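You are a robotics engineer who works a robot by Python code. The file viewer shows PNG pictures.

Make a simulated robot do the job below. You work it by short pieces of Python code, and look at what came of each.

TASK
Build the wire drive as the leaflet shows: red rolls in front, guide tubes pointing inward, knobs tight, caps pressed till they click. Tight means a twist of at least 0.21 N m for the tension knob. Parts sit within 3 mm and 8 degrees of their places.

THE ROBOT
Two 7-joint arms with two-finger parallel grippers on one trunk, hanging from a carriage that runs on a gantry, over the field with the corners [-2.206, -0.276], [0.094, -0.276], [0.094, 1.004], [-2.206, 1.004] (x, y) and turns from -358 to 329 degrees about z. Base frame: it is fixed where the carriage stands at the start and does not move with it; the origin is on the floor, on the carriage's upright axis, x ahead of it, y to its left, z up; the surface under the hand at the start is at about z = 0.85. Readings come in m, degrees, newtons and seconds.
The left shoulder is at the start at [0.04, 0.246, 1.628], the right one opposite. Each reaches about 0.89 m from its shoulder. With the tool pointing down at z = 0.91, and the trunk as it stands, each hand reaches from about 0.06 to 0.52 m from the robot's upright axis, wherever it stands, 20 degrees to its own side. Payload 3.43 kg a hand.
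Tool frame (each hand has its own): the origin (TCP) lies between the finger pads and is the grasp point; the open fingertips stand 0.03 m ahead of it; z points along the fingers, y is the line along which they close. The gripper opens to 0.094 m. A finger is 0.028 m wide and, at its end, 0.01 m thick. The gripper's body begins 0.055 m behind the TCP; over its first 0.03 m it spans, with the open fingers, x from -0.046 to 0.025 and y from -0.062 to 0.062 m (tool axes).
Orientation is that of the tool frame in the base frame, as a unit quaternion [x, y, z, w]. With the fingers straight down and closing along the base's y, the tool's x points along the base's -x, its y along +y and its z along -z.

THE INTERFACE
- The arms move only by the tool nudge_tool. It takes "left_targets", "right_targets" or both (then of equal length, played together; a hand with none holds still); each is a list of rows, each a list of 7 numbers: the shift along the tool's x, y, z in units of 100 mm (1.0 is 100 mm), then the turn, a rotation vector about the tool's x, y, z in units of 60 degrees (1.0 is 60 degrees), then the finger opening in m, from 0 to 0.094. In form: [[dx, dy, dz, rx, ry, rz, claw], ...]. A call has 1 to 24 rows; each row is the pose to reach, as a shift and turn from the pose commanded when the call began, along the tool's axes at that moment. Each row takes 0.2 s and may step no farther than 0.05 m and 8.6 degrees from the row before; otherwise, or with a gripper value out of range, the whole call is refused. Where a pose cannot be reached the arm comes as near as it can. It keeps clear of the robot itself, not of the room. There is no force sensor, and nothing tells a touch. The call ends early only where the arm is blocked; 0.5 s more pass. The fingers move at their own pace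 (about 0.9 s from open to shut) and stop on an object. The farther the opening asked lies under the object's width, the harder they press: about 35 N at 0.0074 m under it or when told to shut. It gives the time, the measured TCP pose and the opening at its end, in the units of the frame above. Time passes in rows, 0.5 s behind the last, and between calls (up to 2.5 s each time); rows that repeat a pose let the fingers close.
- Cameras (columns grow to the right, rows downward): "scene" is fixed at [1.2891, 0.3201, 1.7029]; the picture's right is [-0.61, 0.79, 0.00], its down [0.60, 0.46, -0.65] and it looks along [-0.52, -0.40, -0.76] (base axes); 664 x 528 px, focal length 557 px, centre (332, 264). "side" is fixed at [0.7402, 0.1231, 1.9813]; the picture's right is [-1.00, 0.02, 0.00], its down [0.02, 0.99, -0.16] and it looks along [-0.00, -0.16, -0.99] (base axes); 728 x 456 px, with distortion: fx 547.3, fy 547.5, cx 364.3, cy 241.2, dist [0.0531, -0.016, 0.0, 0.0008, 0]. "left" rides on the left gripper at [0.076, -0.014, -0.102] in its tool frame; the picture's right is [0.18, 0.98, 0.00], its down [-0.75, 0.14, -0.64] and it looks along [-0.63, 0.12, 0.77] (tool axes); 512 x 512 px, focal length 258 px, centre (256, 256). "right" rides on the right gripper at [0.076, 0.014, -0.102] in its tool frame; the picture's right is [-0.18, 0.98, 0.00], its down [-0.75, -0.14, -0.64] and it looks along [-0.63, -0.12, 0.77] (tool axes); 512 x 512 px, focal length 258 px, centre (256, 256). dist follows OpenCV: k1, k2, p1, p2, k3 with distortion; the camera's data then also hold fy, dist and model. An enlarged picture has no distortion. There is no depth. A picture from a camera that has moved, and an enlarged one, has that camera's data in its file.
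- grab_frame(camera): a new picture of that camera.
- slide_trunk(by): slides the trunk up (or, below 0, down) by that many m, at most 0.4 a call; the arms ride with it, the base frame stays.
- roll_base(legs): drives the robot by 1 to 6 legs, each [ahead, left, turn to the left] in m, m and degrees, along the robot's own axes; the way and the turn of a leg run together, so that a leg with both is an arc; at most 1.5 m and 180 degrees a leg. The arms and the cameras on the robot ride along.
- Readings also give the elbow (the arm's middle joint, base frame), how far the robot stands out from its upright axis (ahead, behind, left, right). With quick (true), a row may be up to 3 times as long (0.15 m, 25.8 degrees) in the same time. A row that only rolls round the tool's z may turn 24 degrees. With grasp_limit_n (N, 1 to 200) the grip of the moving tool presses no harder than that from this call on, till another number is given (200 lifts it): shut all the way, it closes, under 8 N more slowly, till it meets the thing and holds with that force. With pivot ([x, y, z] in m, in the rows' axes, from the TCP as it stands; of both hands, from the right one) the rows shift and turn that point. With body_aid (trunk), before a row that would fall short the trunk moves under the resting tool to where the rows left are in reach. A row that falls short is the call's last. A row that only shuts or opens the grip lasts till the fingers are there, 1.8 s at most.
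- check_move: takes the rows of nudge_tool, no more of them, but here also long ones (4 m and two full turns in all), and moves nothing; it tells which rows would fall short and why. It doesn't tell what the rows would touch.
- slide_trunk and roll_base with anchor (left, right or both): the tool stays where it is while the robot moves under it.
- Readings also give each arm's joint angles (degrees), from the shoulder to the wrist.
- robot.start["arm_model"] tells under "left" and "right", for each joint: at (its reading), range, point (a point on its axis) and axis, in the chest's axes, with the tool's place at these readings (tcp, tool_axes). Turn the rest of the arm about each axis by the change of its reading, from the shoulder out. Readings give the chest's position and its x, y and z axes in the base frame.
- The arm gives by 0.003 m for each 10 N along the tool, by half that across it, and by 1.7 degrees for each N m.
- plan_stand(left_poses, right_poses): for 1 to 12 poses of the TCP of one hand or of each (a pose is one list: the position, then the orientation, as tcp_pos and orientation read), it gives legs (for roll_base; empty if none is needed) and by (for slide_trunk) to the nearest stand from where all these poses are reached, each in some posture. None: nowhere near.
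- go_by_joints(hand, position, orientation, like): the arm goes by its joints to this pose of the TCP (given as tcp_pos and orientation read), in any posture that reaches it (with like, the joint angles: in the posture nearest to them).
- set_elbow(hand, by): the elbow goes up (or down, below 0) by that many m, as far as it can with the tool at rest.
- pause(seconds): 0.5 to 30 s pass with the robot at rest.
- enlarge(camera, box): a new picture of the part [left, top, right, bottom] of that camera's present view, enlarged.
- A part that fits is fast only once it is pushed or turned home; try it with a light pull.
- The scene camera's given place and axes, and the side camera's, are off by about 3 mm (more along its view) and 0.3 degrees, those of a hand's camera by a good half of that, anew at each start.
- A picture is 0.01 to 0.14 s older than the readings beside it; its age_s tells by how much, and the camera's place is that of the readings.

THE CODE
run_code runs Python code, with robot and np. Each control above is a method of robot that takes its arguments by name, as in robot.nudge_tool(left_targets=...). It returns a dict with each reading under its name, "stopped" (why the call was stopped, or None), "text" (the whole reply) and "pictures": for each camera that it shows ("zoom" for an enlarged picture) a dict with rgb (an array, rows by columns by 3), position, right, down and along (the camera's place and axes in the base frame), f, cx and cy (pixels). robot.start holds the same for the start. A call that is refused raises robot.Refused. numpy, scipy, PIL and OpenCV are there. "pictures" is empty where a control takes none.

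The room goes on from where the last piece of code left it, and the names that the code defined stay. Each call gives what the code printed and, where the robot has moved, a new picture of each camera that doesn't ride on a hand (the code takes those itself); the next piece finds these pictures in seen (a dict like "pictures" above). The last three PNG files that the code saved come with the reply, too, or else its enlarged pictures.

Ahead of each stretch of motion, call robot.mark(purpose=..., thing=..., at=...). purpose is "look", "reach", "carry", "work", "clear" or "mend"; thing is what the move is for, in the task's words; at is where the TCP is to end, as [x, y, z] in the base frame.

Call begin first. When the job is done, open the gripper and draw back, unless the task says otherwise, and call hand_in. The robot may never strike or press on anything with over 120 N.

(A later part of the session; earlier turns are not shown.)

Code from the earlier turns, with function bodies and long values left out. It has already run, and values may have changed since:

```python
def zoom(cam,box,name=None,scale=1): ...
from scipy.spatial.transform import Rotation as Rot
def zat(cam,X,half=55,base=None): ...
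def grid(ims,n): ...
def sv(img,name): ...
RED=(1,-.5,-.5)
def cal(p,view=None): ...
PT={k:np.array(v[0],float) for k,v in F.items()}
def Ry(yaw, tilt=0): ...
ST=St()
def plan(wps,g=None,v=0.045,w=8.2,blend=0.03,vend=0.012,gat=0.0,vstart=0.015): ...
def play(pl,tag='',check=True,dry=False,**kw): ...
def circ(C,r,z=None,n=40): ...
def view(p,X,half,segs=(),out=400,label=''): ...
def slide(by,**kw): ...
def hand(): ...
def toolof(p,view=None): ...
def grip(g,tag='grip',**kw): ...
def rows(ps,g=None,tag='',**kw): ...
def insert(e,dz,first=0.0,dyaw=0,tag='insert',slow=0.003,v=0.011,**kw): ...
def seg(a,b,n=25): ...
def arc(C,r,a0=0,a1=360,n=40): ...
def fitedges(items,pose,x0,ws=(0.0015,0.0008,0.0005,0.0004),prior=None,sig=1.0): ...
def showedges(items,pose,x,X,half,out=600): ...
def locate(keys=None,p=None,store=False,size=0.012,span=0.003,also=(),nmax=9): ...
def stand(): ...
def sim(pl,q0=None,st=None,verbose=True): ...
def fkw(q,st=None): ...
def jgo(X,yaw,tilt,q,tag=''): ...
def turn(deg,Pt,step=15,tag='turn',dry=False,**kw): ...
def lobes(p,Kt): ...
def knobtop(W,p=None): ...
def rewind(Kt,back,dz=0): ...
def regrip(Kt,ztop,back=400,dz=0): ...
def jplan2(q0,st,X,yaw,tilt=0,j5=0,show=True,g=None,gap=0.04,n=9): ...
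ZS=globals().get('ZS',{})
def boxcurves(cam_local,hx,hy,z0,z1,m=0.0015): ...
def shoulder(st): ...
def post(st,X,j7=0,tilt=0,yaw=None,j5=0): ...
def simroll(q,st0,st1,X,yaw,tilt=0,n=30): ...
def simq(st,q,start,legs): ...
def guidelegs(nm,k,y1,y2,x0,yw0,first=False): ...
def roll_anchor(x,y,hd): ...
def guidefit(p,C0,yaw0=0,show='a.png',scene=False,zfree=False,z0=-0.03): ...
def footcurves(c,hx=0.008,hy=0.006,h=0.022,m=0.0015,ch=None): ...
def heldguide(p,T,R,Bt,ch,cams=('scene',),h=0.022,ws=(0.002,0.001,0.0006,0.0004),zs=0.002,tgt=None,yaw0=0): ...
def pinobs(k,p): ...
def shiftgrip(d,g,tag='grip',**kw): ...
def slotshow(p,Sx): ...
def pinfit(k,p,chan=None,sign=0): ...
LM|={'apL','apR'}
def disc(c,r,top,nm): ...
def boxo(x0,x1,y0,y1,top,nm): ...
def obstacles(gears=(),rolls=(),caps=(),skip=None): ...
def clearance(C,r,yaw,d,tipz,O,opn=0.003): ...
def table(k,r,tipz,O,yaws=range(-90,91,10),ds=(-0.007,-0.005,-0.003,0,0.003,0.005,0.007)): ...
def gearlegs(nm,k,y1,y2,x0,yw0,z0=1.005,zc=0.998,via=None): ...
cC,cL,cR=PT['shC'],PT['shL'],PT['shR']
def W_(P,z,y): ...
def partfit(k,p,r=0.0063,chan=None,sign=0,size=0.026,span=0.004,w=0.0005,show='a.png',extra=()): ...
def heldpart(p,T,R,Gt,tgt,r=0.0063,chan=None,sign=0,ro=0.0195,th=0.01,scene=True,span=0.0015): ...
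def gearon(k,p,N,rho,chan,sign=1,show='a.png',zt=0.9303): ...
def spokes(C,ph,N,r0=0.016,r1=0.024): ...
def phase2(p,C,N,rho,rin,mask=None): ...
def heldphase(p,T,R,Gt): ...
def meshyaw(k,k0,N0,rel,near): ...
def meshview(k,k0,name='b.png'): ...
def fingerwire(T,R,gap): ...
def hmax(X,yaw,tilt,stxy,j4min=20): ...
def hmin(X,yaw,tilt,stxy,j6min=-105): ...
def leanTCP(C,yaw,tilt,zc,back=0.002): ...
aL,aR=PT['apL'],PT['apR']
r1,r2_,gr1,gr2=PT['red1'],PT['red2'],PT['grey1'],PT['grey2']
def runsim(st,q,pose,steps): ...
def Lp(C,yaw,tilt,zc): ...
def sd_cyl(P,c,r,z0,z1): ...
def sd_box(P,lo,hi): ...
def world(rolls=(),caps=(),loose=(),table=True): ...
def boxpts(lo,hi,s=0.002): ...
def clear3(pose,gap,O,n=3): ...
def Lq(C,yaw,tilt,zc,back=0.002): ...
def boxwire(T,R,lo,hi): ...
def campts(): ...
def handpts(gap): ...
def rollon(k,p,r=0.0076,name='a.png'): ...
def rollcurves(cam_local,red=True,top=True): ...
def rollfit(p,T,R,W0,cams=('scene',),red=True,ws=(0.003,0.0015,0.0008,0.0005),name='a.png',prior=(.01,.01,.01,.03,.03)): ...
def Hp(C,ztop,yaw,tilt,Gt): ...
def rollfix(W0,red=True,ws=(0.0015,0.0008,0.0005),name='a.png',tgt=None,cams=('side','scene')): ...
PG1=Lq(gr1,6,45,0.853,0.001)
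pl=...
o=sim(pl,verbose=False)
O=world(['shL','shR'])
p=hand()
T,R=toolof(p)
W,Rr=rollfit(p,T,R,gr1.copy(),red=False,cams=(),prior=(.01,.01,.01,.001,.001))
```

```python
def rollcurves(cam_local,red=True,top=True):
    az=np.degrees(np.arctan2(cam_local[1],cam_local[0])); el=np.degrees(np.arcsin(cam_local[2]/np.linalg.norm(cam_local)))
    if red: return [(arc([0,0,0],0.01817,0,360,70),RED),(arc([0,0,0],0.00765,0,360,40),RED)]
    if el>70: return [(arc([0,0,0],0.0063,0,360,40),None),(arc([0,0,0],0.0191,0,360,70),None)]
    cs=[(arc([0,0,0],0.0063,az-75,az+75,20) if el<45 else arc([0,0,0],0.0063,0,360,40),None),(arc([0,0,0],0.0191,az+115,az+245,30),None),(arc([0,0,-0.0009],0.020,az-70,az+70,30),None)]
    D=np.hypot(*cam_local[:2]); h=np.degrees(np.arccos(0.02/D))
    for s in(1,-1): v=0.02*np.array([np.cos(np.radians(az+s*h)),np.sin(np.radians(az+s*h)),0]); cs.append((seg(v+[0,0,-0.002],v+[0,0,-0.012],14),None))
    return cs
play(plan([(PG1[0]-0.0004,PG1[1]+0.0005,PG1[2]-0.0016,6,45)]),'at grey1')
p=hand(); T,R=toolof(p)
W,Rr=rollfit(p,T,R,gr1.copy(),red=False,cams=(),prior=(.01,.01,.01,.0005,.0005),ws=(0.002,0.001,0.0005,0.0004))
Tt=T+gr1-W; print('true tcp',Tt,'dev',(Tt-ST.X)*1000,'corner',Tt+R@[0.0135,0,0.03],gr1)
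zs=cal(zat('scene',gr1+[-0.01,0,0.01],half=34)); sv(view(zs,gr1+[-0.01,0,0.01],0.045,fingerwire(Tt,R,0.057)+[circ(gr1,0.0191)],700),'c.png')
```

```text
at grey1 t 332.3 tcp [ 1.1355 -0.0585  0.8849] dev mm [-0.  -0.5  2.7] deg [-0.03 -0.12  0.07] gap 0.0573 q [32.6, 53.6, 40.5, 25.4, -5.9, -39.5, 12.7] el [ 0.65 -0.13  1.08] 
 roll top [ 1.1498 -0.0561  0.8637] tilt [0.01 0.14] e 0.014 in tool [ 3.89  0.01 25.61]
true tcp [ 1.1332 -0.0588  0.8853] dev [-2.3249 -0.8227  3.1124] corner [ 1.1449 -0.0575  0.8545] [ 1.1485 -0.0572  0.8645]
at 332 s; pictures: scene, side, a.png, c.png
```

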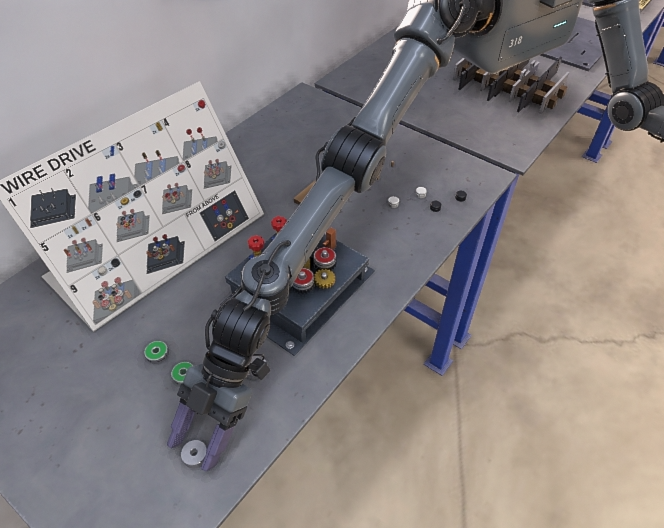

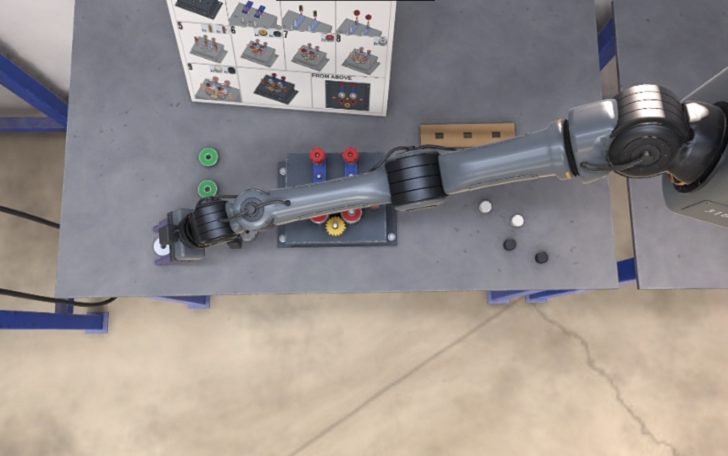

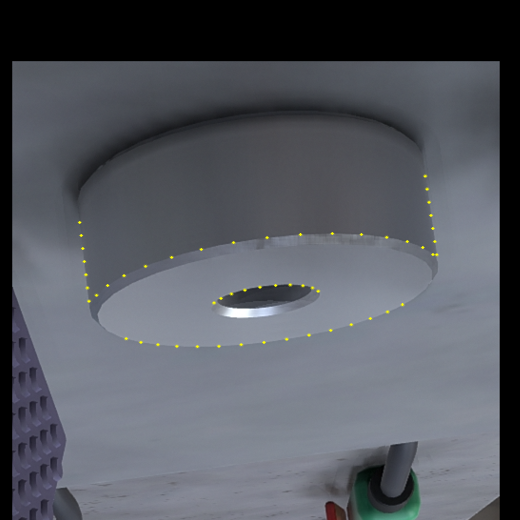

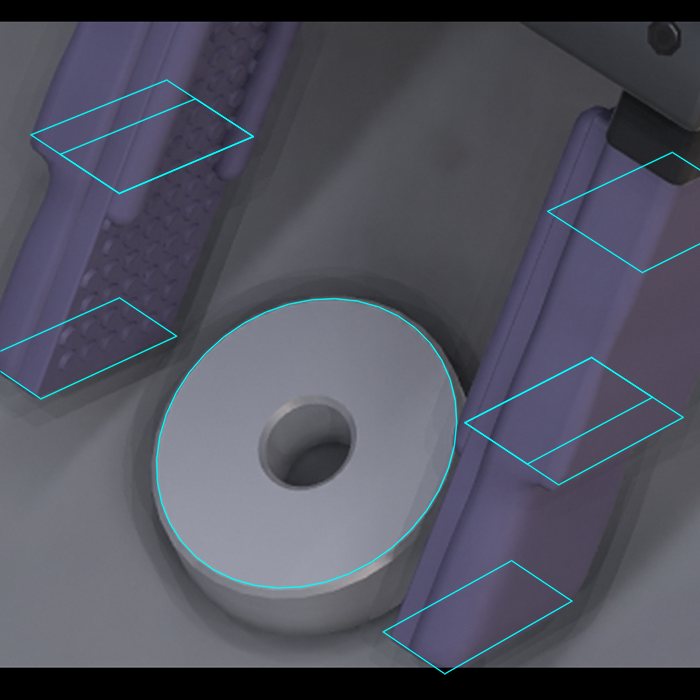

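```python
shiftgrip([0.0023,0.0002,-0.0008],0.033)
LM.discard('grey1')
p=hand(); T,R=toolof(p)
W,Rr=rollfit(p,T,R,gr1.copy(),red=False,cams=(),prior=(.01,.01,.01,.002,.002),ws=(0.002,0.001,0.0005,0.0004))
Gt=R.T@(W-T); assert 0.037<ST.r['right_finger_gap']<0.041
robot.mark(purpose='carry',thing='grey roll',at=[float(v) for v in np.r_[aR[:2],0.958]-Ry(0,45)@Gt])
slide(0.185)
p=hand(); T,R=toolof(p); W,Rr=rollfit(p,T,R,T+R@Gt,red=False,cams=(),ws=(0.001,0.0005,0.0004),name='b.png')
assert np.linalg.norm(R.T@(W-T)-Gt)<0.003 and Rr[2,2]>np.cos(np.radians(4))
Gt=R.T@(W-T)
pl=plan([Hp([0.88,-0.125],1.01,1,45,Gt),Hp(aR,0.998,0,45,Gt),Hp(aR,0.979,0,45,Gt)],blend=[0.04,0.014])
o=sim(pl,verbose=False); print(len(pl),o[-1][0].round(0),min(a[2] for a in o),any(a[4] for a in o),o[-1][3])
O=world(['shL','shR']); print(min(clear3(a[0],0.04,O,1)[0] for a in pl), min(min(f(np.array([a[0][:3]+Ry(*a[0][3:])@Gt+[dx,dy,-0.014] for dx,dy in((0,0),(.02,0),(-.02,0),(0,.02),(0,-.02))])).min() for f in O.values()) for a in pl))
assert not any(a[4] for a in o) and min(a[2] for a in o)>5
play(pl,'over apR')
LM.discard('apR')
p=hand(); T,R=toolof(p)
W,Rr=rollfix(T+R@Gt,red=False,tgt=aR,ws=(0.002,0.001,0.0005,0.0004),name='c.png')
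```

```text
grip t 333.8 tcp [ 1.1377 -0.0585  0.884 ] dev mm [-0.1 -0.7  2.6] deg [-0.03 -0.12  0.07] gap 0.0388 q [34.7, 54.7, 38.8, 22.5, -5.9, -38.3, 12.6] el [ 0.65 -0.13  1.09] 
 roll top [ 1.1497 -0.0568  0.8651] tilt [0.07 0.2 ] e 0.026 in tool [ 5.1  -0.06 22.87]
slide t 336.5 tcp [ 1.1361 -0.0583  1.067 ] dev mm [-1.7 -0.5  0.6] deg [ 0.02 -0.12 -0.04] gap 0.0388 q [33.8, 54.5, 39.1, 23.6, -6.3, -38.8, 13.2] el [ 0.65 -0.12  1.27] 
chest [0.0939, -0.114, 1.4057] [0.0928, -0.1128, 71.9] [-0.56, 0.221] [0.0695, 0.5281, 0.9766]
 roll top [ 1.1484 -0.0565  1.0473] tilt [0.03 0.18] e 0.026 in tool [ 5.11 -0.08 22.84]
11 [-27.  -7.  54. 123.   2. -59.  25.] 15.603229471328417 False [ 0.2786 -0.277   1.0955]
(np.float64(15.5), 'finger', 'shR') 0.011199999999999932
over apR t 339.4 tcp [ 0.7485 -0.1501  0.9996] dev mm [-0.6 -3.7  0.8] deg [-0.11 -0.03 -0.04] gap 0.0388 q [-24.2, -9.8, 56.4, 123.8, 1.5, -59.3, 20.5] el [ 0.27 -0.26  1.09] 
 roll top [ 0.7605 -0.1498  0.9814] tilt [-0.1  -0.23] e 0.035 off [-1.09 -3.29] dev [-1.09 -3.29  2.42]
at 339 s; pictures: scene, side, a.png, b.png, c.png
```

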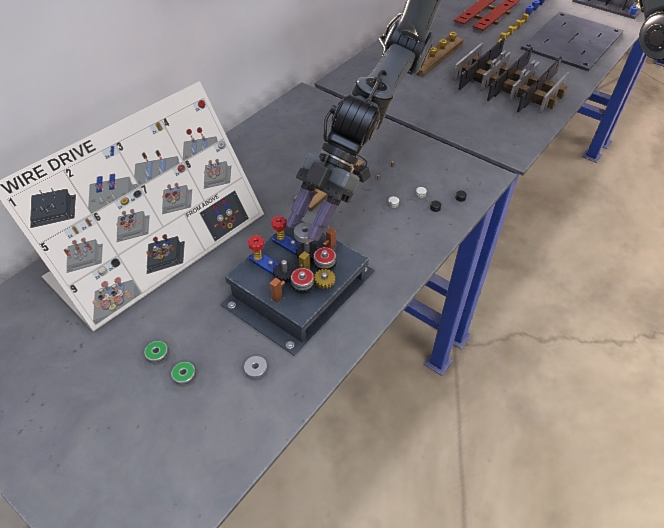

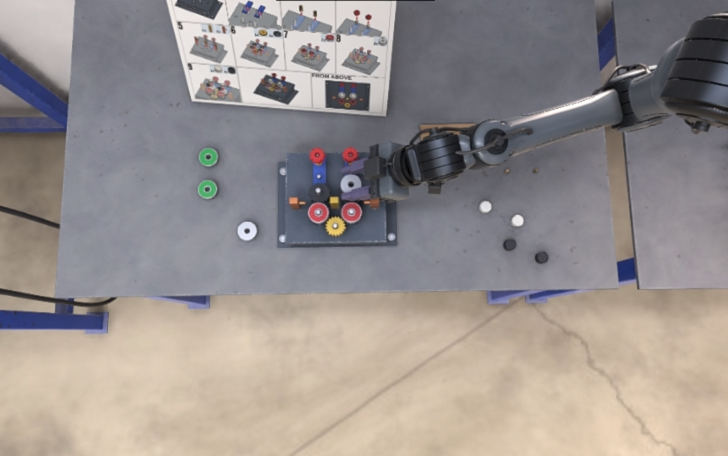

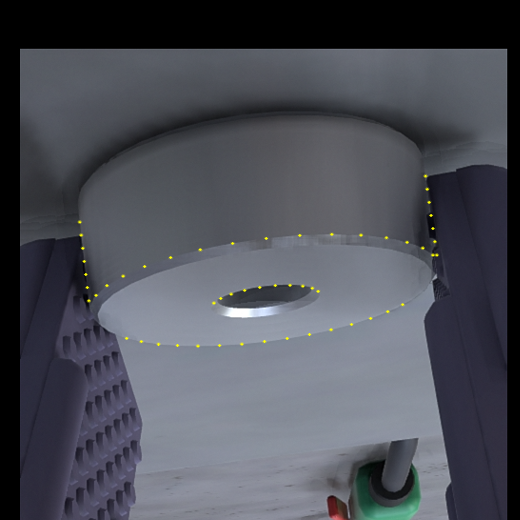

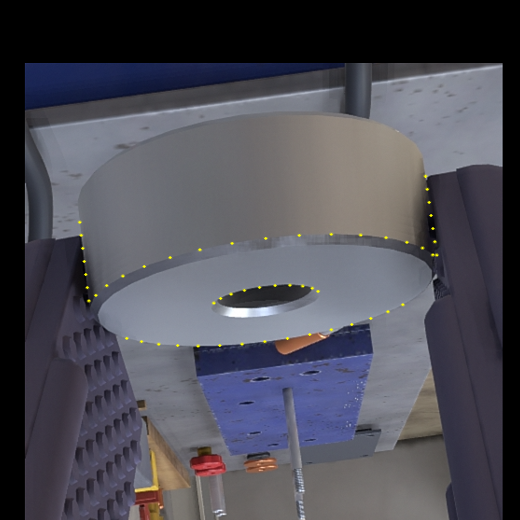

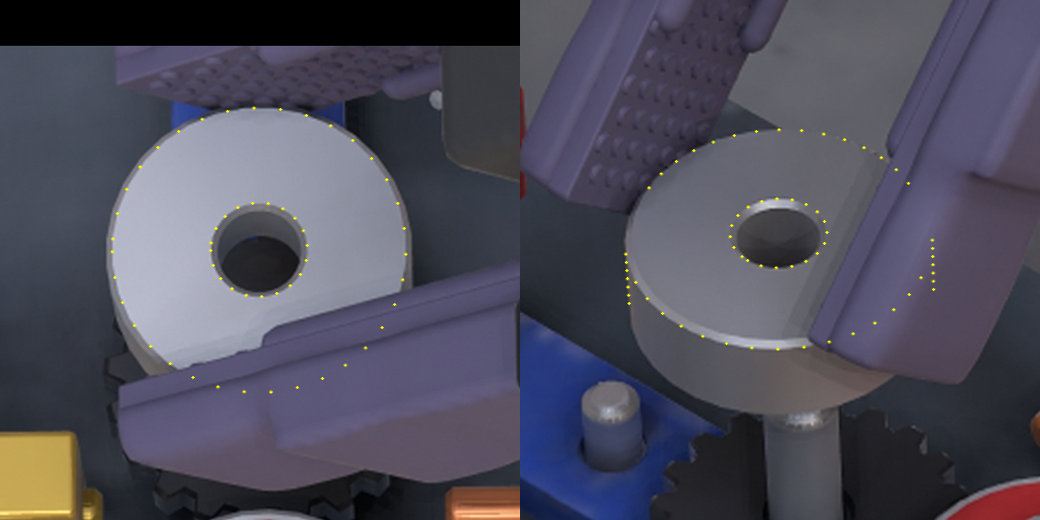

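```python
rows([(0.0006,0.002,-0.005),(0.0006,0.002,-0.010)],tag='near')
W,Rr=rollfix(W+[0.001,0.003,-0.010],red=False,tgt=aR,ws=(0.002,0.001,0.0005,0.0004))
print(clear3(np.array(Hp(aR,0.9572,0,45,Gt)),0.0455,world(['shL','shR']),5))
```

```text
near t 340.3 tcp [ 0.7488 -0.1464  0.99  ] dev mm [-0.9 -2.   1.2] deg [-0.21 -0.03 -0.09] gap 0.0388 q [-24.4, -9.6, 54.9, 122.2, 3.8, -57.8, 19.4] el [ 0.27 -0.26  1.09] 
 roll top [ 0.7613 -0.1467  0.9708] tilt [-0.03 -0.01] e 0.037 off [-0.28 -0.23] dev [-0.88 -2.23  1.76]
[(np.float64(1.5), 'finger', 'rollshR'), (np.float64(4.0), 'finger', 'shR'), (np.float64(8.3), 'finger', 'guideC'), (np.float64(15.5), 'finger', 'pinR'), (np.float64(15.7), 'finger', 'gearapR')]
at 340 s; pictures: scene, side, a.png
```

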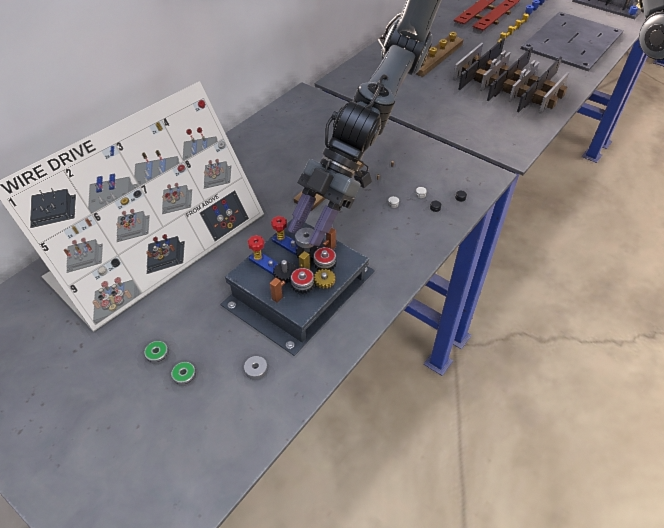

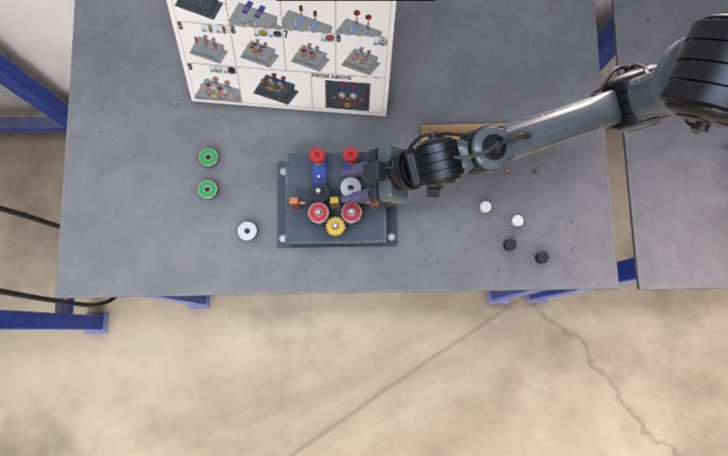

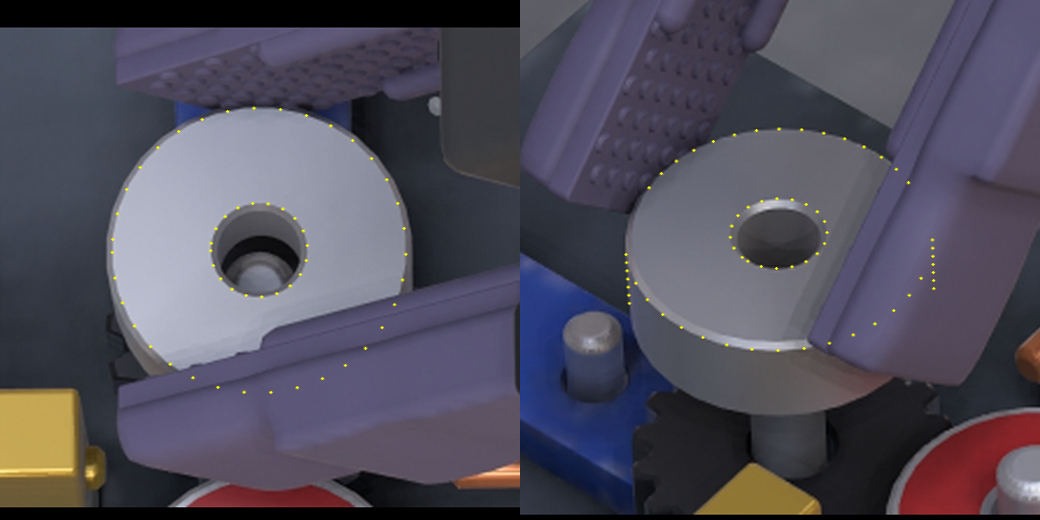

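```python
insert([0.0002,-0.0003],0.0133,first=0.004,slow=0.004,v=0.006)
W,Rr=rollfix(np.r_[aR[:2],W[2]-0.0133],red=False,tgt=aR,ws=(0.001,0.0005,0.0004))
assert W[2]<0.9595 and Rr[2,2]>np.cos(np.radians(3))
robot.mark(purpose='clear',thing='grey roll',at=[float(ST.X[0]),float(ST.X[1]),1.02])
grip(0.046)
W,Rr=rollfix(np.r_[aR[:2],0.9445],red=False,tgt=aR,name='b.png',ws=(0.001,0.0005,0.0004))
```

```text
insert t 341.3 tcp [ 0.7499 -0.1449  0.977 ] dev mm [ 0.  -0.2  1.5] deg [-0.17 -0.18 -0.19] gap 0.0388 q [-24.5, -9.7, 53.7, 120.4, 5.8, -55.7, 18.5] el [ 0.27 -0.26  1.09] 
 roll top [ 0.7613 -0.1459  0.958 ] tilt [-0.06  0.15] e 0.041 off [-0.33  0.56] dev [-1.13 -1.14  2.33]
grip t 342.2 tcp [ 0.7487 -0.1452  0.9755] dev mm [-1.2 -0.5  0. ] deg [ 0.09 -0.03 -0.21] gap 0.0454 q [-24.3, -9.9, 54.3, 120.4, 4.5, -56.0, 19.2] el [ 0.27 -0.26  1.09] 
 roll top [ 0.7621 -0.1468  0.9444] tilt [0.04 0.01] e 0.039 off [ 0.43 -0.31] dev [ -0.37  -2.01 -11.26]
at 342 s; pictures: scene, side, a.png, b.png
```

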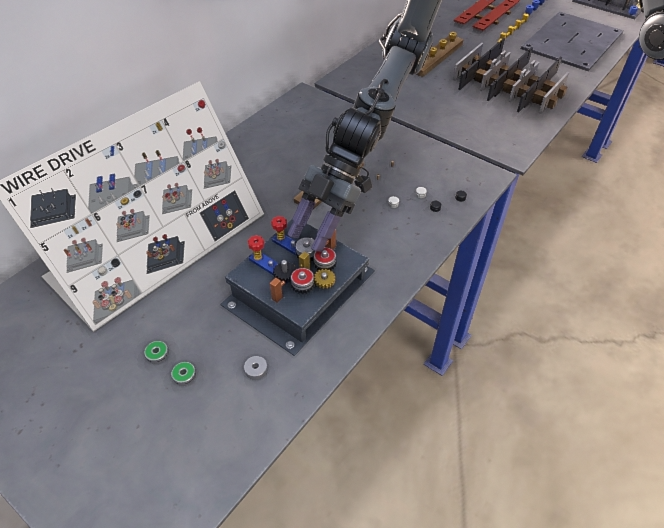

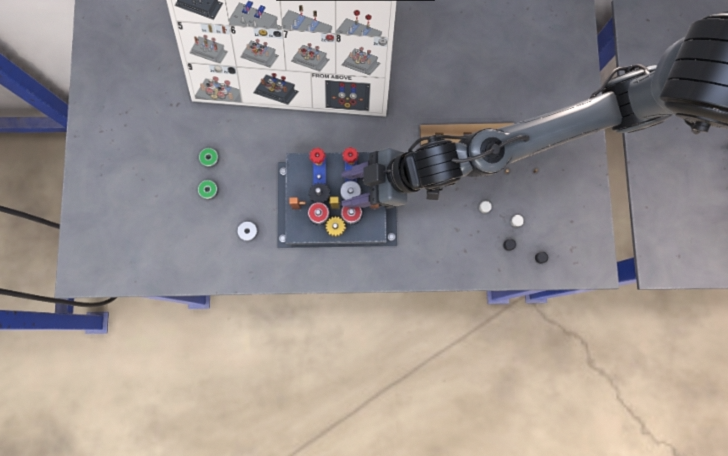

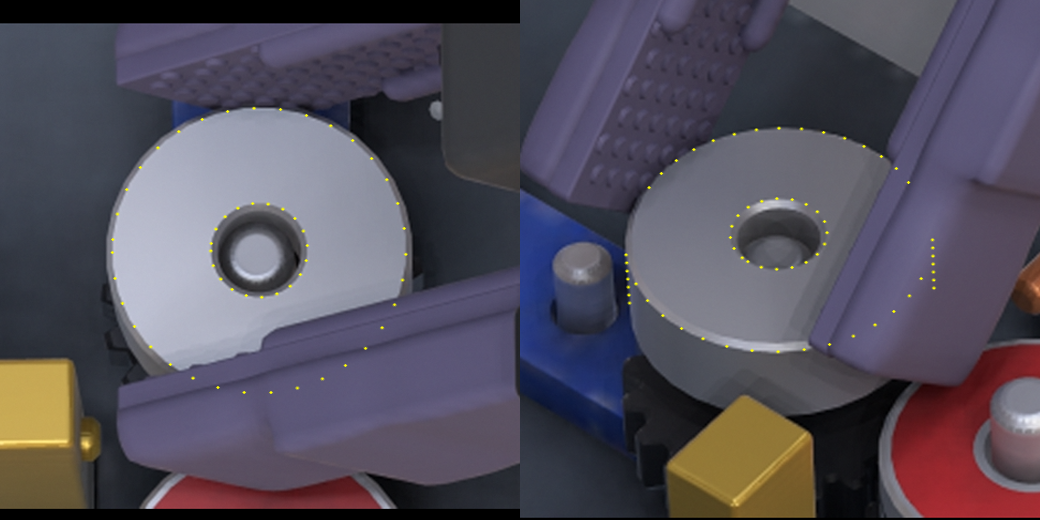

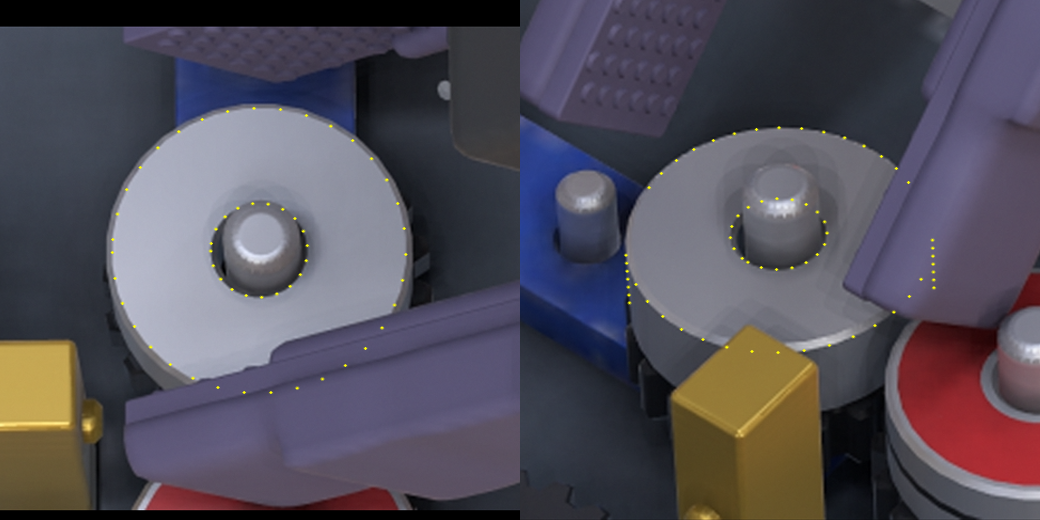

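```python
q0=np.array(ST.r['right_joint angles']); Pk=gr2-Ry(90)[:,0]*(-0.006)
runsim(stand(),q0,list(ST.X)+[0,45],[('to grey2',[(ST.X[0],ST.X[1],1.022,0,45),(0.90,-0.11,1.025,50,20),W_(Pk,1.0,88),W_(Pk,0.975,90)]),('slide',-0.06),('down',[W_(Pk,0.885,90)]),('slide',0.15),('put',[(0.88,-0.13,1.025,90,0),W_(aL,1.015,90),W_(aL,0.966,90)])])
_,q1,pz=runsim(stand(),q0,list(ST.X)+[0,45],[('lift',[(ST.X[0],ST.X[1],1.022,0,45),(0.80,-0.135,1.035,0,43)])])
qj=jplan2(q1,stand(),[Pk[0],Pk[1],0.985],90,0,0,g=np.array([31,49,52,35,0,-85,-84.]))
```

```text
to grey2  14 [ 29.  57.  46.  17. -39. -75. -47.] margin j5 0 err 0.0 el [ 0.65 -0.15  1.27] el min y,z -0.26 1.07 ZONE
   slide -> chest 1.346 tcp z 0.915
down      2 [ 32.  56.  45.  11. -24. -71. -62.] margin j4 9 err 0.0 el [ 0.65 -0.14  1.21] el min y,z -0.14 1.21 
   slide -> chest 1.496 tcp z 1.035
put       7 [-12.  40.  52.  57. -80. -56.   5.] margin j5 0 err 0.0318 el [ 0.55 -0.26  1.25] el min y,z -0.26 1.25 
lift      4 [-15.  -1.  63. 120.  -7. -69.  23.] margin j2 13 err 0.0 el [ 0.34 -0.23  1.07] el min y,z -0.26 1.07 
goal [ 26.  45.  56.  38.   0. -89. -85.] 0.0 margin 26.0
   [ 0.8   -0.135  1.035] tip z 1.004 lean 43.0 [ 0.34 -0.23  1.07]
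   [ 0.834 -0.12   1.006] tip z 0.971 lean 38.0 [ 0.38 -0.21  1.07]
   [ 0.866 -0.106  0.985] tip z 0.946 lean 33.0 [ 0.42 -0.19  1.08]
   [ 0.896 -0.094  0.971] tip z 0.931 lean 28.0 [ 0.46 -0.17  1.09]
   [ 0.922 -0.086  0.964] tip z 0.924 lean 22.0 [ 0.5  -0.16  1.1 ]
   [ 0.944 -0.081  0.962] tip z 0.924 lean 17.0 [ 0.53 -0.14  1.13]
   [ 0.962 -0.081  0.966] tip z 0.93 lean 12.0 [ 0.57 -0.13  1.15]
   [ 0.973 -0.085  0.974] tip z 0.941 lean 6.0 [ 0.59 -0.13  1.18]
   [ 0.979 -0.092  0.985] tip z 0.955 lean 0.0 [ 0.62 -0.13  1.22]
at 342 s; pictures: none, as the robot has not moved
```

```python
for xe,ze,te,ye in((0.90,1.04,40,5),(0.93,1.03,35,10),(0.88,1.06,42,3)):
    _,q1,pz=runsim(stand(),q0,list(ST.X)+[0,45],[('out',[(ST.X[0],ST.X[1],1.022,0,45),(xe,-0.115,ze,ye,te)])])
    qj=jplan2(q1,stand(),[Pk[0],Pk[1],0.978],90,0,0,g=np.array([31,49,52,35,0,-85,-84.]),show=False)
    O=world(['shL','shR','apR']); cl=[]
    for t in np.linspace(0,1,15):
        T_,R_,el=fkw(q1+(qj-q1)*t); best=(1e9,)
        for part,P in handpts(0.05).items():
            Pw=P@R_.T+T_
            for k,f in O.items(): best=min(best,(round(f(Pw).min()*1000),part,k))
        cl.append(best+(T_.round(3).tolist(),))
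    print(min(cl), qj.round(0))
runsim(stand(),qj,[Pk[0],Pk[1],0.978,90,0],[('slide',-0.063),('down',[W_(Pk,0.885,90)]),('slide',0.15),('put',[(0.88,-0.13,1.025,90,0),W_(aL,1.015,90),W_(aL,0.966,90)])]);
```

```text
out       6 [ -2.  13.  68. 101. -20. -71.  22.] margin j2 13 err 0.0 el [ 0.44 -0.18  1.08] el min y,z -0.26 1.07 
(60, 'finger', 'guideL', [0.9, -0.115, 1.04]) [ 26.  45.  56.  36.   0. -87. -85.]
out       7 [  4.  19.  73.  90. -30. -73.  21.] margin j2 13 err 0.0 el [ 0.48 -0.17  1.1 ] el min y,z -0.26 1.07 
(62, 'finger', 'plate', [0.979, -0.092, 0.978]) [ 26.  45.  56.  36.   0. -87. -85.]
out       6 [ -4.  11.  67. 108. -16. -73.  22.] margin j2 13 err 0.0 el [ 0.42 -0.19  1.08] el min y,z -0.26 1.07 
(60, 'finger', 'plate', [0.96, -0.081, 0.993]) [ 26.  45.  56.  36.   0. -87. -85.]
   slide -> chest 1.343 tcp z 0.915
down      2 [ 28.  48.  54.  27.  -0. -80. -85.] margin j4 24 err 0.0 el [ 0.63 -0.12  1.17] el min y,z -0.12 1.16 
   slide -> chest 1.493 tcp z 1.035
put       7 [  5.  15.  71.  76.  -1. -92. -89.] margin j6 16 err 0.0 el [ 0.46 -0.15  1.18] el min y,z -0.15 1.18
at 342 s; pictures: none, as the robot has not moved
```

```python
robot.mark(purpose='reach',thing='second grey roll',at=[float(Pk[0]),float(Pk[1]),0.885])
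pl=plan([(ST.X[0],ST.X[1],1.022,0,45),(0.885,-0.117,1.042,4,41)],g=0.054,gat=0.5,blend=0.018,vend=0.03)
print([clear3(a[0],a[1],world(['shL','shR','apR']),1)[0] for a in pl])
play(pl,'out')
qj=jplan2(ST.r['right_joint angles'],stand(),[Pk[0],Pk[1],0.978],90,0,0,g=np.array([31,49,52,35,0,-85,-84.]),n=6)
jgo([Pk[0],Pk[1],0.978],90,0,qj,'over grey2')
slide(-0.063)
LM.add('apR')
p,T,R=locate()
c,Ct,z=partfit('grey2',p); print(R.T@(gr2-T)*1000)
```

```text
[(np.float64(13.9), 'finger', 'shR'), (np.float64(36.1), 'finger', 'guideC'), (np.float64(45.0), 'finger', 'knobL'), (np.float64(50.8), 'finger', 'guideL'), (np.float64(56.0), 'finger', 'guideL')]
out t 344.3 tcp [ 0.885  -0.1193  1.0429] dev mm [ 0.  -2.3  0.9] deg [-0.04  0.14  0.02] gap 0.0537 q [-3.5, 10.3, 67.9, 104.9, -17.2, -71.3, 20.8] el [ 0.42 -0.19  1.08] 
goal [ 26.  45.  56.  36.   0. -87. -85.] 0.0 margin 28.0
   [ 0.883 -0.119  1.042] tip z 1.01 lean 41.0 [ 0.42 -0.19  1.08]
   [ 0.92  -0.1    1.012] tip z 0.974 lean 33.0 [ 0.47 -0.17  1.09]
   [ 0.948 -0.085  0.991] tip z 0.952 lean 25.0 [ 0.51 -0.15  1.11]
   [ 0.968 -0.078  0.979] tip z 0.941 lean 17.0 [ 0.55 -0.13  1.14]
   [ 0.978 -0.081  0.975] tip z 0.941 lean 9.0 [ 0.59 -0.13  1.18]
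   [ 0.979 -0.092  0.978] tip z 0.948 lean 0.0 [ 0.62 -0.13  1.22]
over grey2 t 347.0 tcp [ 0.9771 -0.0929  0.9774] dev mm [-1.5 -0.8 -0.6] deg [ 0.08  0.24 -0.16] gap 0.0537 q [25.5, 45.7, 56.2, 36.2, -4.9, -87.4, -80.2] el [ 0.62 -0.13  1.22] 
slide t 348.3 tcp [ 0.9781 -0.0915  0.9139] dev mm [-0.5  0.6 -1.1] deg [ 0.08  0.08 -0.16] gap 0.0537 q [25.8, 45.3, 55.9, 36.5, -1.6, -87.3, -83.1] el [ 0.62 -0.13  1.15] 
chest [0.0947, -0.1139, 1.3445] [0.0929, -0.1127, 71.9] [-0.497, 0.284] [0.0691, 0.5281, 0.9149]
 locate [ 0.978  -0.0914  0.9156] dev [-0.55  0.71  0.58] [ 0.11  0.13 -0.24] noise [-0.6  0.4  1.7] [ 0.   -0.    0.02] ['grey2', 'grn2'] max res 0.01 dropped []
  grey2 seen at [ 0.979  -0.0875  0.8645] r 6.17 e 0.008 in tool [-4.33 -0.5  49.47]
[-5.2003 -0.6438 51.141 ]
at 348 s; pictures: scene, side, a.png
```

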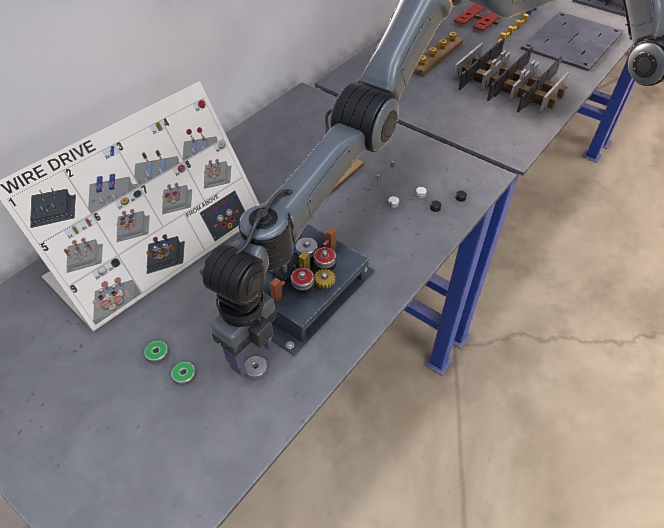

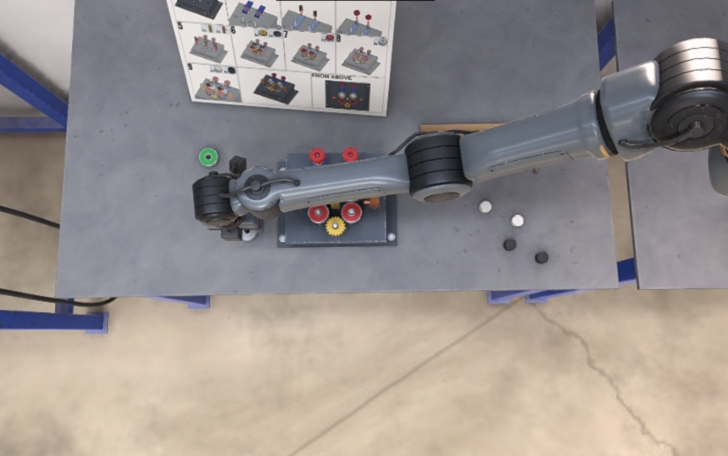

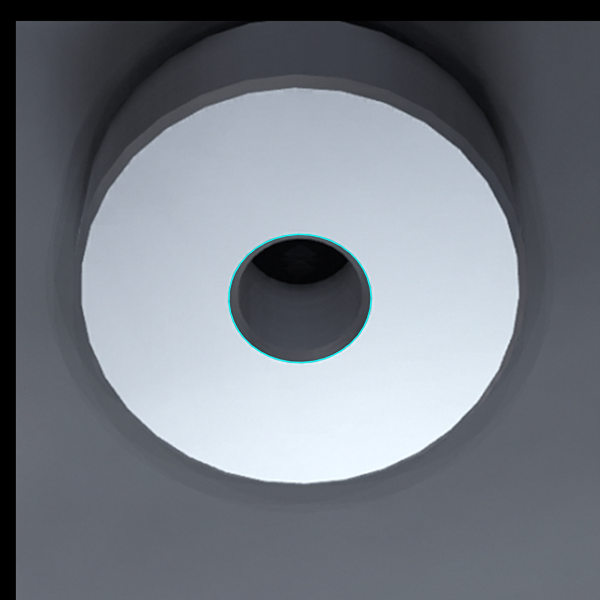

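```python
ims=[];CZ={}
for k in('w1','w2','k1','k2'):
    CZ[k]=[cal(zat(c,PT[k],half=16)) for c in('side','scene')]
    ims+=[view(z_,PT[k]-[0,0,0.006],0.02,[circ(PT[k],0.0097)],330,k) for z_ in CZ[k]]
sv(grid(ims,4),'a.png')
sv(view(ZS['w1'][0],PT['w1']-[0,0,0.007],0.02,[circ(PT['w1'],0.0097)],600),'b.png')
z=zoom('scene',[85,252,145,300]); z2=zoom('scene',[85,275,145,323]); sv(np.hstack([z['rgb'],z2['rgb']]),'c.png')
```

```text
at 348 s; pictures: a.png, b.png, c.png
```

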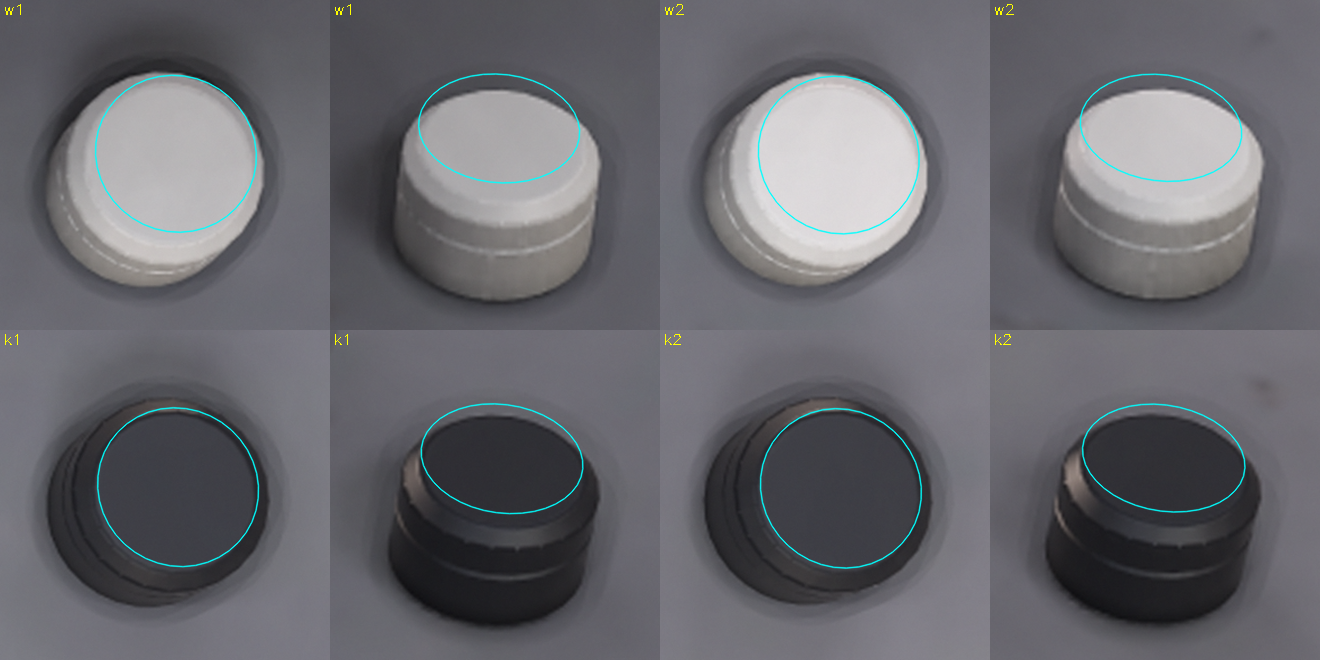

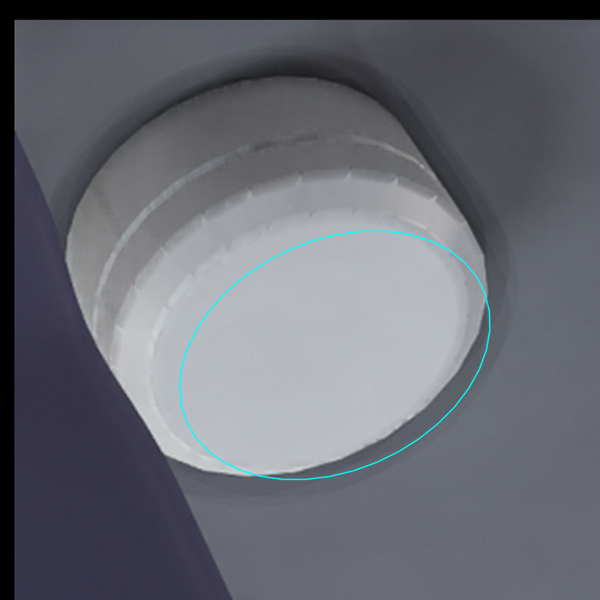

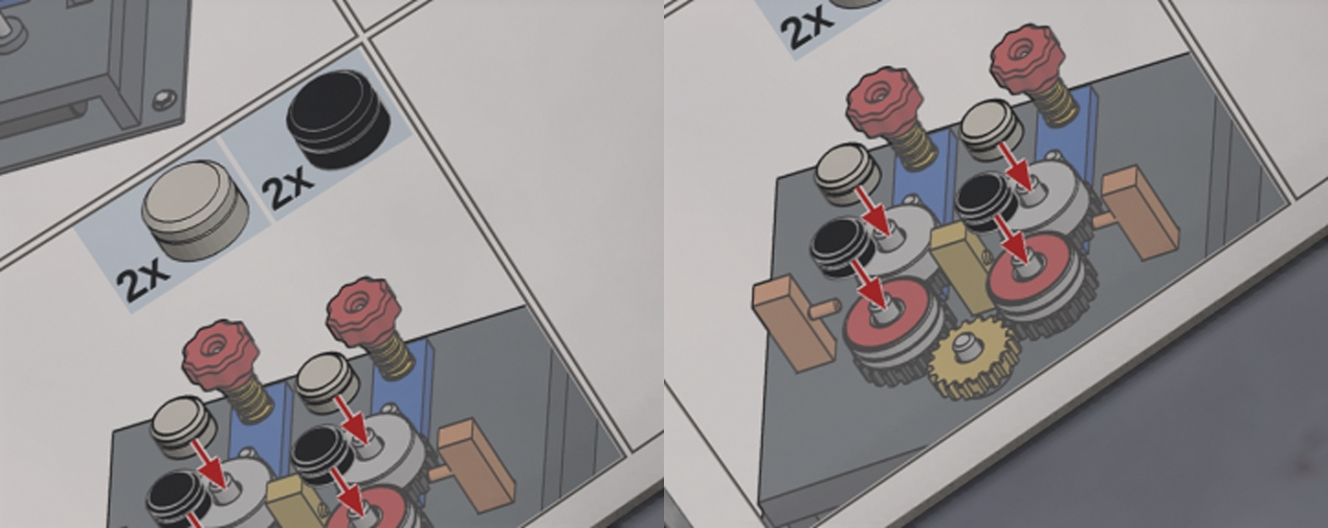

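```python
CH=0.015
def capcurves(cl,bottom=True,sides=True,near=True):
    """frame at the cap's top centre"""
    az=np.degrees(np.arctan2(cl[1],cl[0])); D=np.hypot(*cl[:2]); el=np.degrees(np.arctan2(cl[2],D)); cs=[]
    if el<55: cs.append(arc([0,0,-0.0002],0.0101,az+135,az+225,24))
    else: cs.append(arc([0,0,-0.0024],0.012,az+100,az+260,36))
    if near: cs.append(arc([0,0,-0.0024],0.012,az-70,az+70,30))
    if bottom: cs.append(arc([0,0,-CH+0.0003],0.0119,az-70,az+70,30))
    if sides:
        h=np.degrees(np.arccos(0.012/D))
        for s in(1,-1): v=0.012*np.array([np.cos(np.radians(az+s*h)),np.sin(np.radians(az+s*h)),0]); cs.append(seg(v+[0,0,-0.003],v+[0,0,-0.014],12))
    return cs
def capfit(zz,W0,ws=(0.0012,0.0007,0.0004),prior=(.01,.01,.01,.0005,.0005),out=330,**kw):
    items=[(c,capcurves(c['position']-W0,**kw)) for c in zz]
    pose=lambda x:(W0+x[:3],Rot.from_rotvec([x[3],x[4],0]).as_matrix())
    x,e=fitedges(items,pose,np.zeros(5),ws=ws,prior=list(prior)); W,Rr=pose(x)
    return W,np.degrees(x[3:]),e,showedges(items,pose,x,W-[0,0,0.006],0.02,out)
ims=[]
for k in CZ:
    W,tl,e,im=capfit(CZ[k]+(ZS['w1'] if k=='w1' else []),np.r_[PT[k][:2],0.8506+CH],near=False); print(k,W,e); PT[k]=W; ims.append(im[:,:660])
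    if k=='w1': sv(im,'b.png')
sv(grid(ims,2),'a.png')
for st in((0.093,-0.113,72,1.49),(0.0,-0.05,55,1.49),(0.03,0.0,45,1.47),(0.04,0.03,35,1.47)):
    print(st,shoulder(st).round(3))
    for k,X in(('w1',W_(PT['w1'],0.886,0)),('w2',W_(PT['w2'],0.886,0)),('k1',W_(PT['k1'],0.886,0)),('k2',W_(PT['k2'],0.886,0)),('mid',(0.64,-0.11,0.99)),('R',W_(cR,1.005,0)),('L',W_(cL,0.975,0))):
        q,e,az=post(st,X[:3]); print('   ',k.ljust(4),q.round(0),round(e,1),round(az),fkw(q,st)[2].round(2))
```

```text
w1 [ 0.4828 -0.1301  0.866 ] 0.06576501544914176
w2 [ 0.4181 -0.0988  0.8654] 0.08605629886380602
k1 [ 0.4367 -0.0495  0.8655] 0.08012800962315311
k2 [ 0.3732 -0.0216  0.8655] 0.07712627048393952
(0.093, -0.113, 72, 1.49) [ 0.34  -0.151  1.49 ]
    w1   [-20. -35.  57. 113.   0. -73.  -0.] 0.0 8 [ 0.15 -0.18  1.21]
    w2   [-41. -27.  28. 116.   0. -68.  -0.] 0.0 34 [ 0.15 -0.28  1.24]
    k1   [-37. -16.  20. 113.   0. -73.  -0.] 0.0 46 [ 0.2  -0.29  1.21]
    k2   [-41.   2.  -3. 114.   0. -72.  -0.] 0.0 75 [ 0.29 -0.35  1.22]
    mid  [ -7. -14.  63. 114.   0. -99.  -0.] 0.0 8 [ 0.28 -0.16  1.15]
    R    [   2.    5.   66.   96.    0. -101.   -0.] 0.0 6 [ 0.4  -0.14  1.16]
    L    [  7.  15.  66.  77.   0. -94.   0.] 0.0 5 [ 0.46 -0.14  1.17]
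(0.0, -0.05, 55, 1.49) [ 0.225 -0.158  1.49 ]
    w1   [-14. -16.  47. 102.   0. -81.  -0.] 0.0 6 [ 0.13 -0.17  1.16]
    w2   [-25. -18.  34. 108.  -0. -78.  -0.] 0.0 17 [ 0.09 -0.2   1.18]
    k1   [-22. -11.  26. 105.   0. -80.  -0.] 0.0 27 [ 0.12 -0.21  1.17]
    k2   [-30.  -6.  11. 108.   0. -78.  -0.] 0.0 43 [ 0.12 -0.26  1.18]
    mid  [  3.   3.  48.  95.   0. -99.  -0.] 0.0 7 [ 0.28 -0.15  1.15]
    R    [ 18.  19.  46.  68.   0. -94.   0.] 0.0 6 [ 0.4  -0.14  1.2 ]
    L    [ 31.  31.  41.  36.  -0. -79.   0.] 0.0 5 [ 0.48 -0.14  1.26]
(0.03, 0.0, 45, 1.47) [ 0.232 -0.146  1.47 ]
    w1   [-18. -15.  39. 107.   0. -84.  -0.] 0.0 4 [ 0.13 -0.15  1.15]
    w2   [-29. -16.  27. 113.   0. -80.  -0.] 0.0 14 [ 0.08 -0.18  1.17]
    k1   [-26.  -9.  18. 110.   0. -82.  -0.] 0.0 25 [ 0.12 -0.2   1.15]
    k2   [-34.  -2.   3. 114.   0. -80.  -0.] 0.0 41 [ 0.11 -0.25  1.17]
    mid  [   2.    2.   40.   99.    0. -102.   -0.] 0.0 5 [ 0.28 -0.14  1.13]
    R    [ 19.  16.  38.  74.   0. -98.   0.] 0.0 4 [ 0.4  -0.13  1.17]
    L    [ 31.  24.  34.  47.   0. -85.   0.] 0.0 4 [ 0.47 -0.13  1.23]
(0.04, 0.03, 35, 1.47) [ 0.214 -0.149  1.47 ]
    w1   [-17. -10.  29. 105.   0. -85.  -0.] 0.0 4 [ 0.13 -0.15  1.14]
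    w2   [-28. -10.  19. 111.   0. -81.  -0.] 0.0 14 [ 0.08 -0.18  1.16]
    k1   [-24.  -5.  10. 108.   0. -83.  -0.] 0.0 24 [ 0.11 -0.19  1.15]
    k2   [-31.   2.  -3. 112.   0. -81.  -0.] 0.0 39 [ 0.1  -0.24  1.16]
    mid  [   5.    3.   30.   96.    0. -102.   -0.] 0.0 5 [ 0.28 -0.14  1.14]
    R    [ 25.  14.  27.  69.   0. -96.   0.] 0.0 5 [ 0.4  -0.13  1.19]
    L    [ 40.  21.  23.  37.   0. -81.   0.] 0.0 4 [ 0.47 -0.13  1.25]
at 348 s; pictures: b.png, a.png
```

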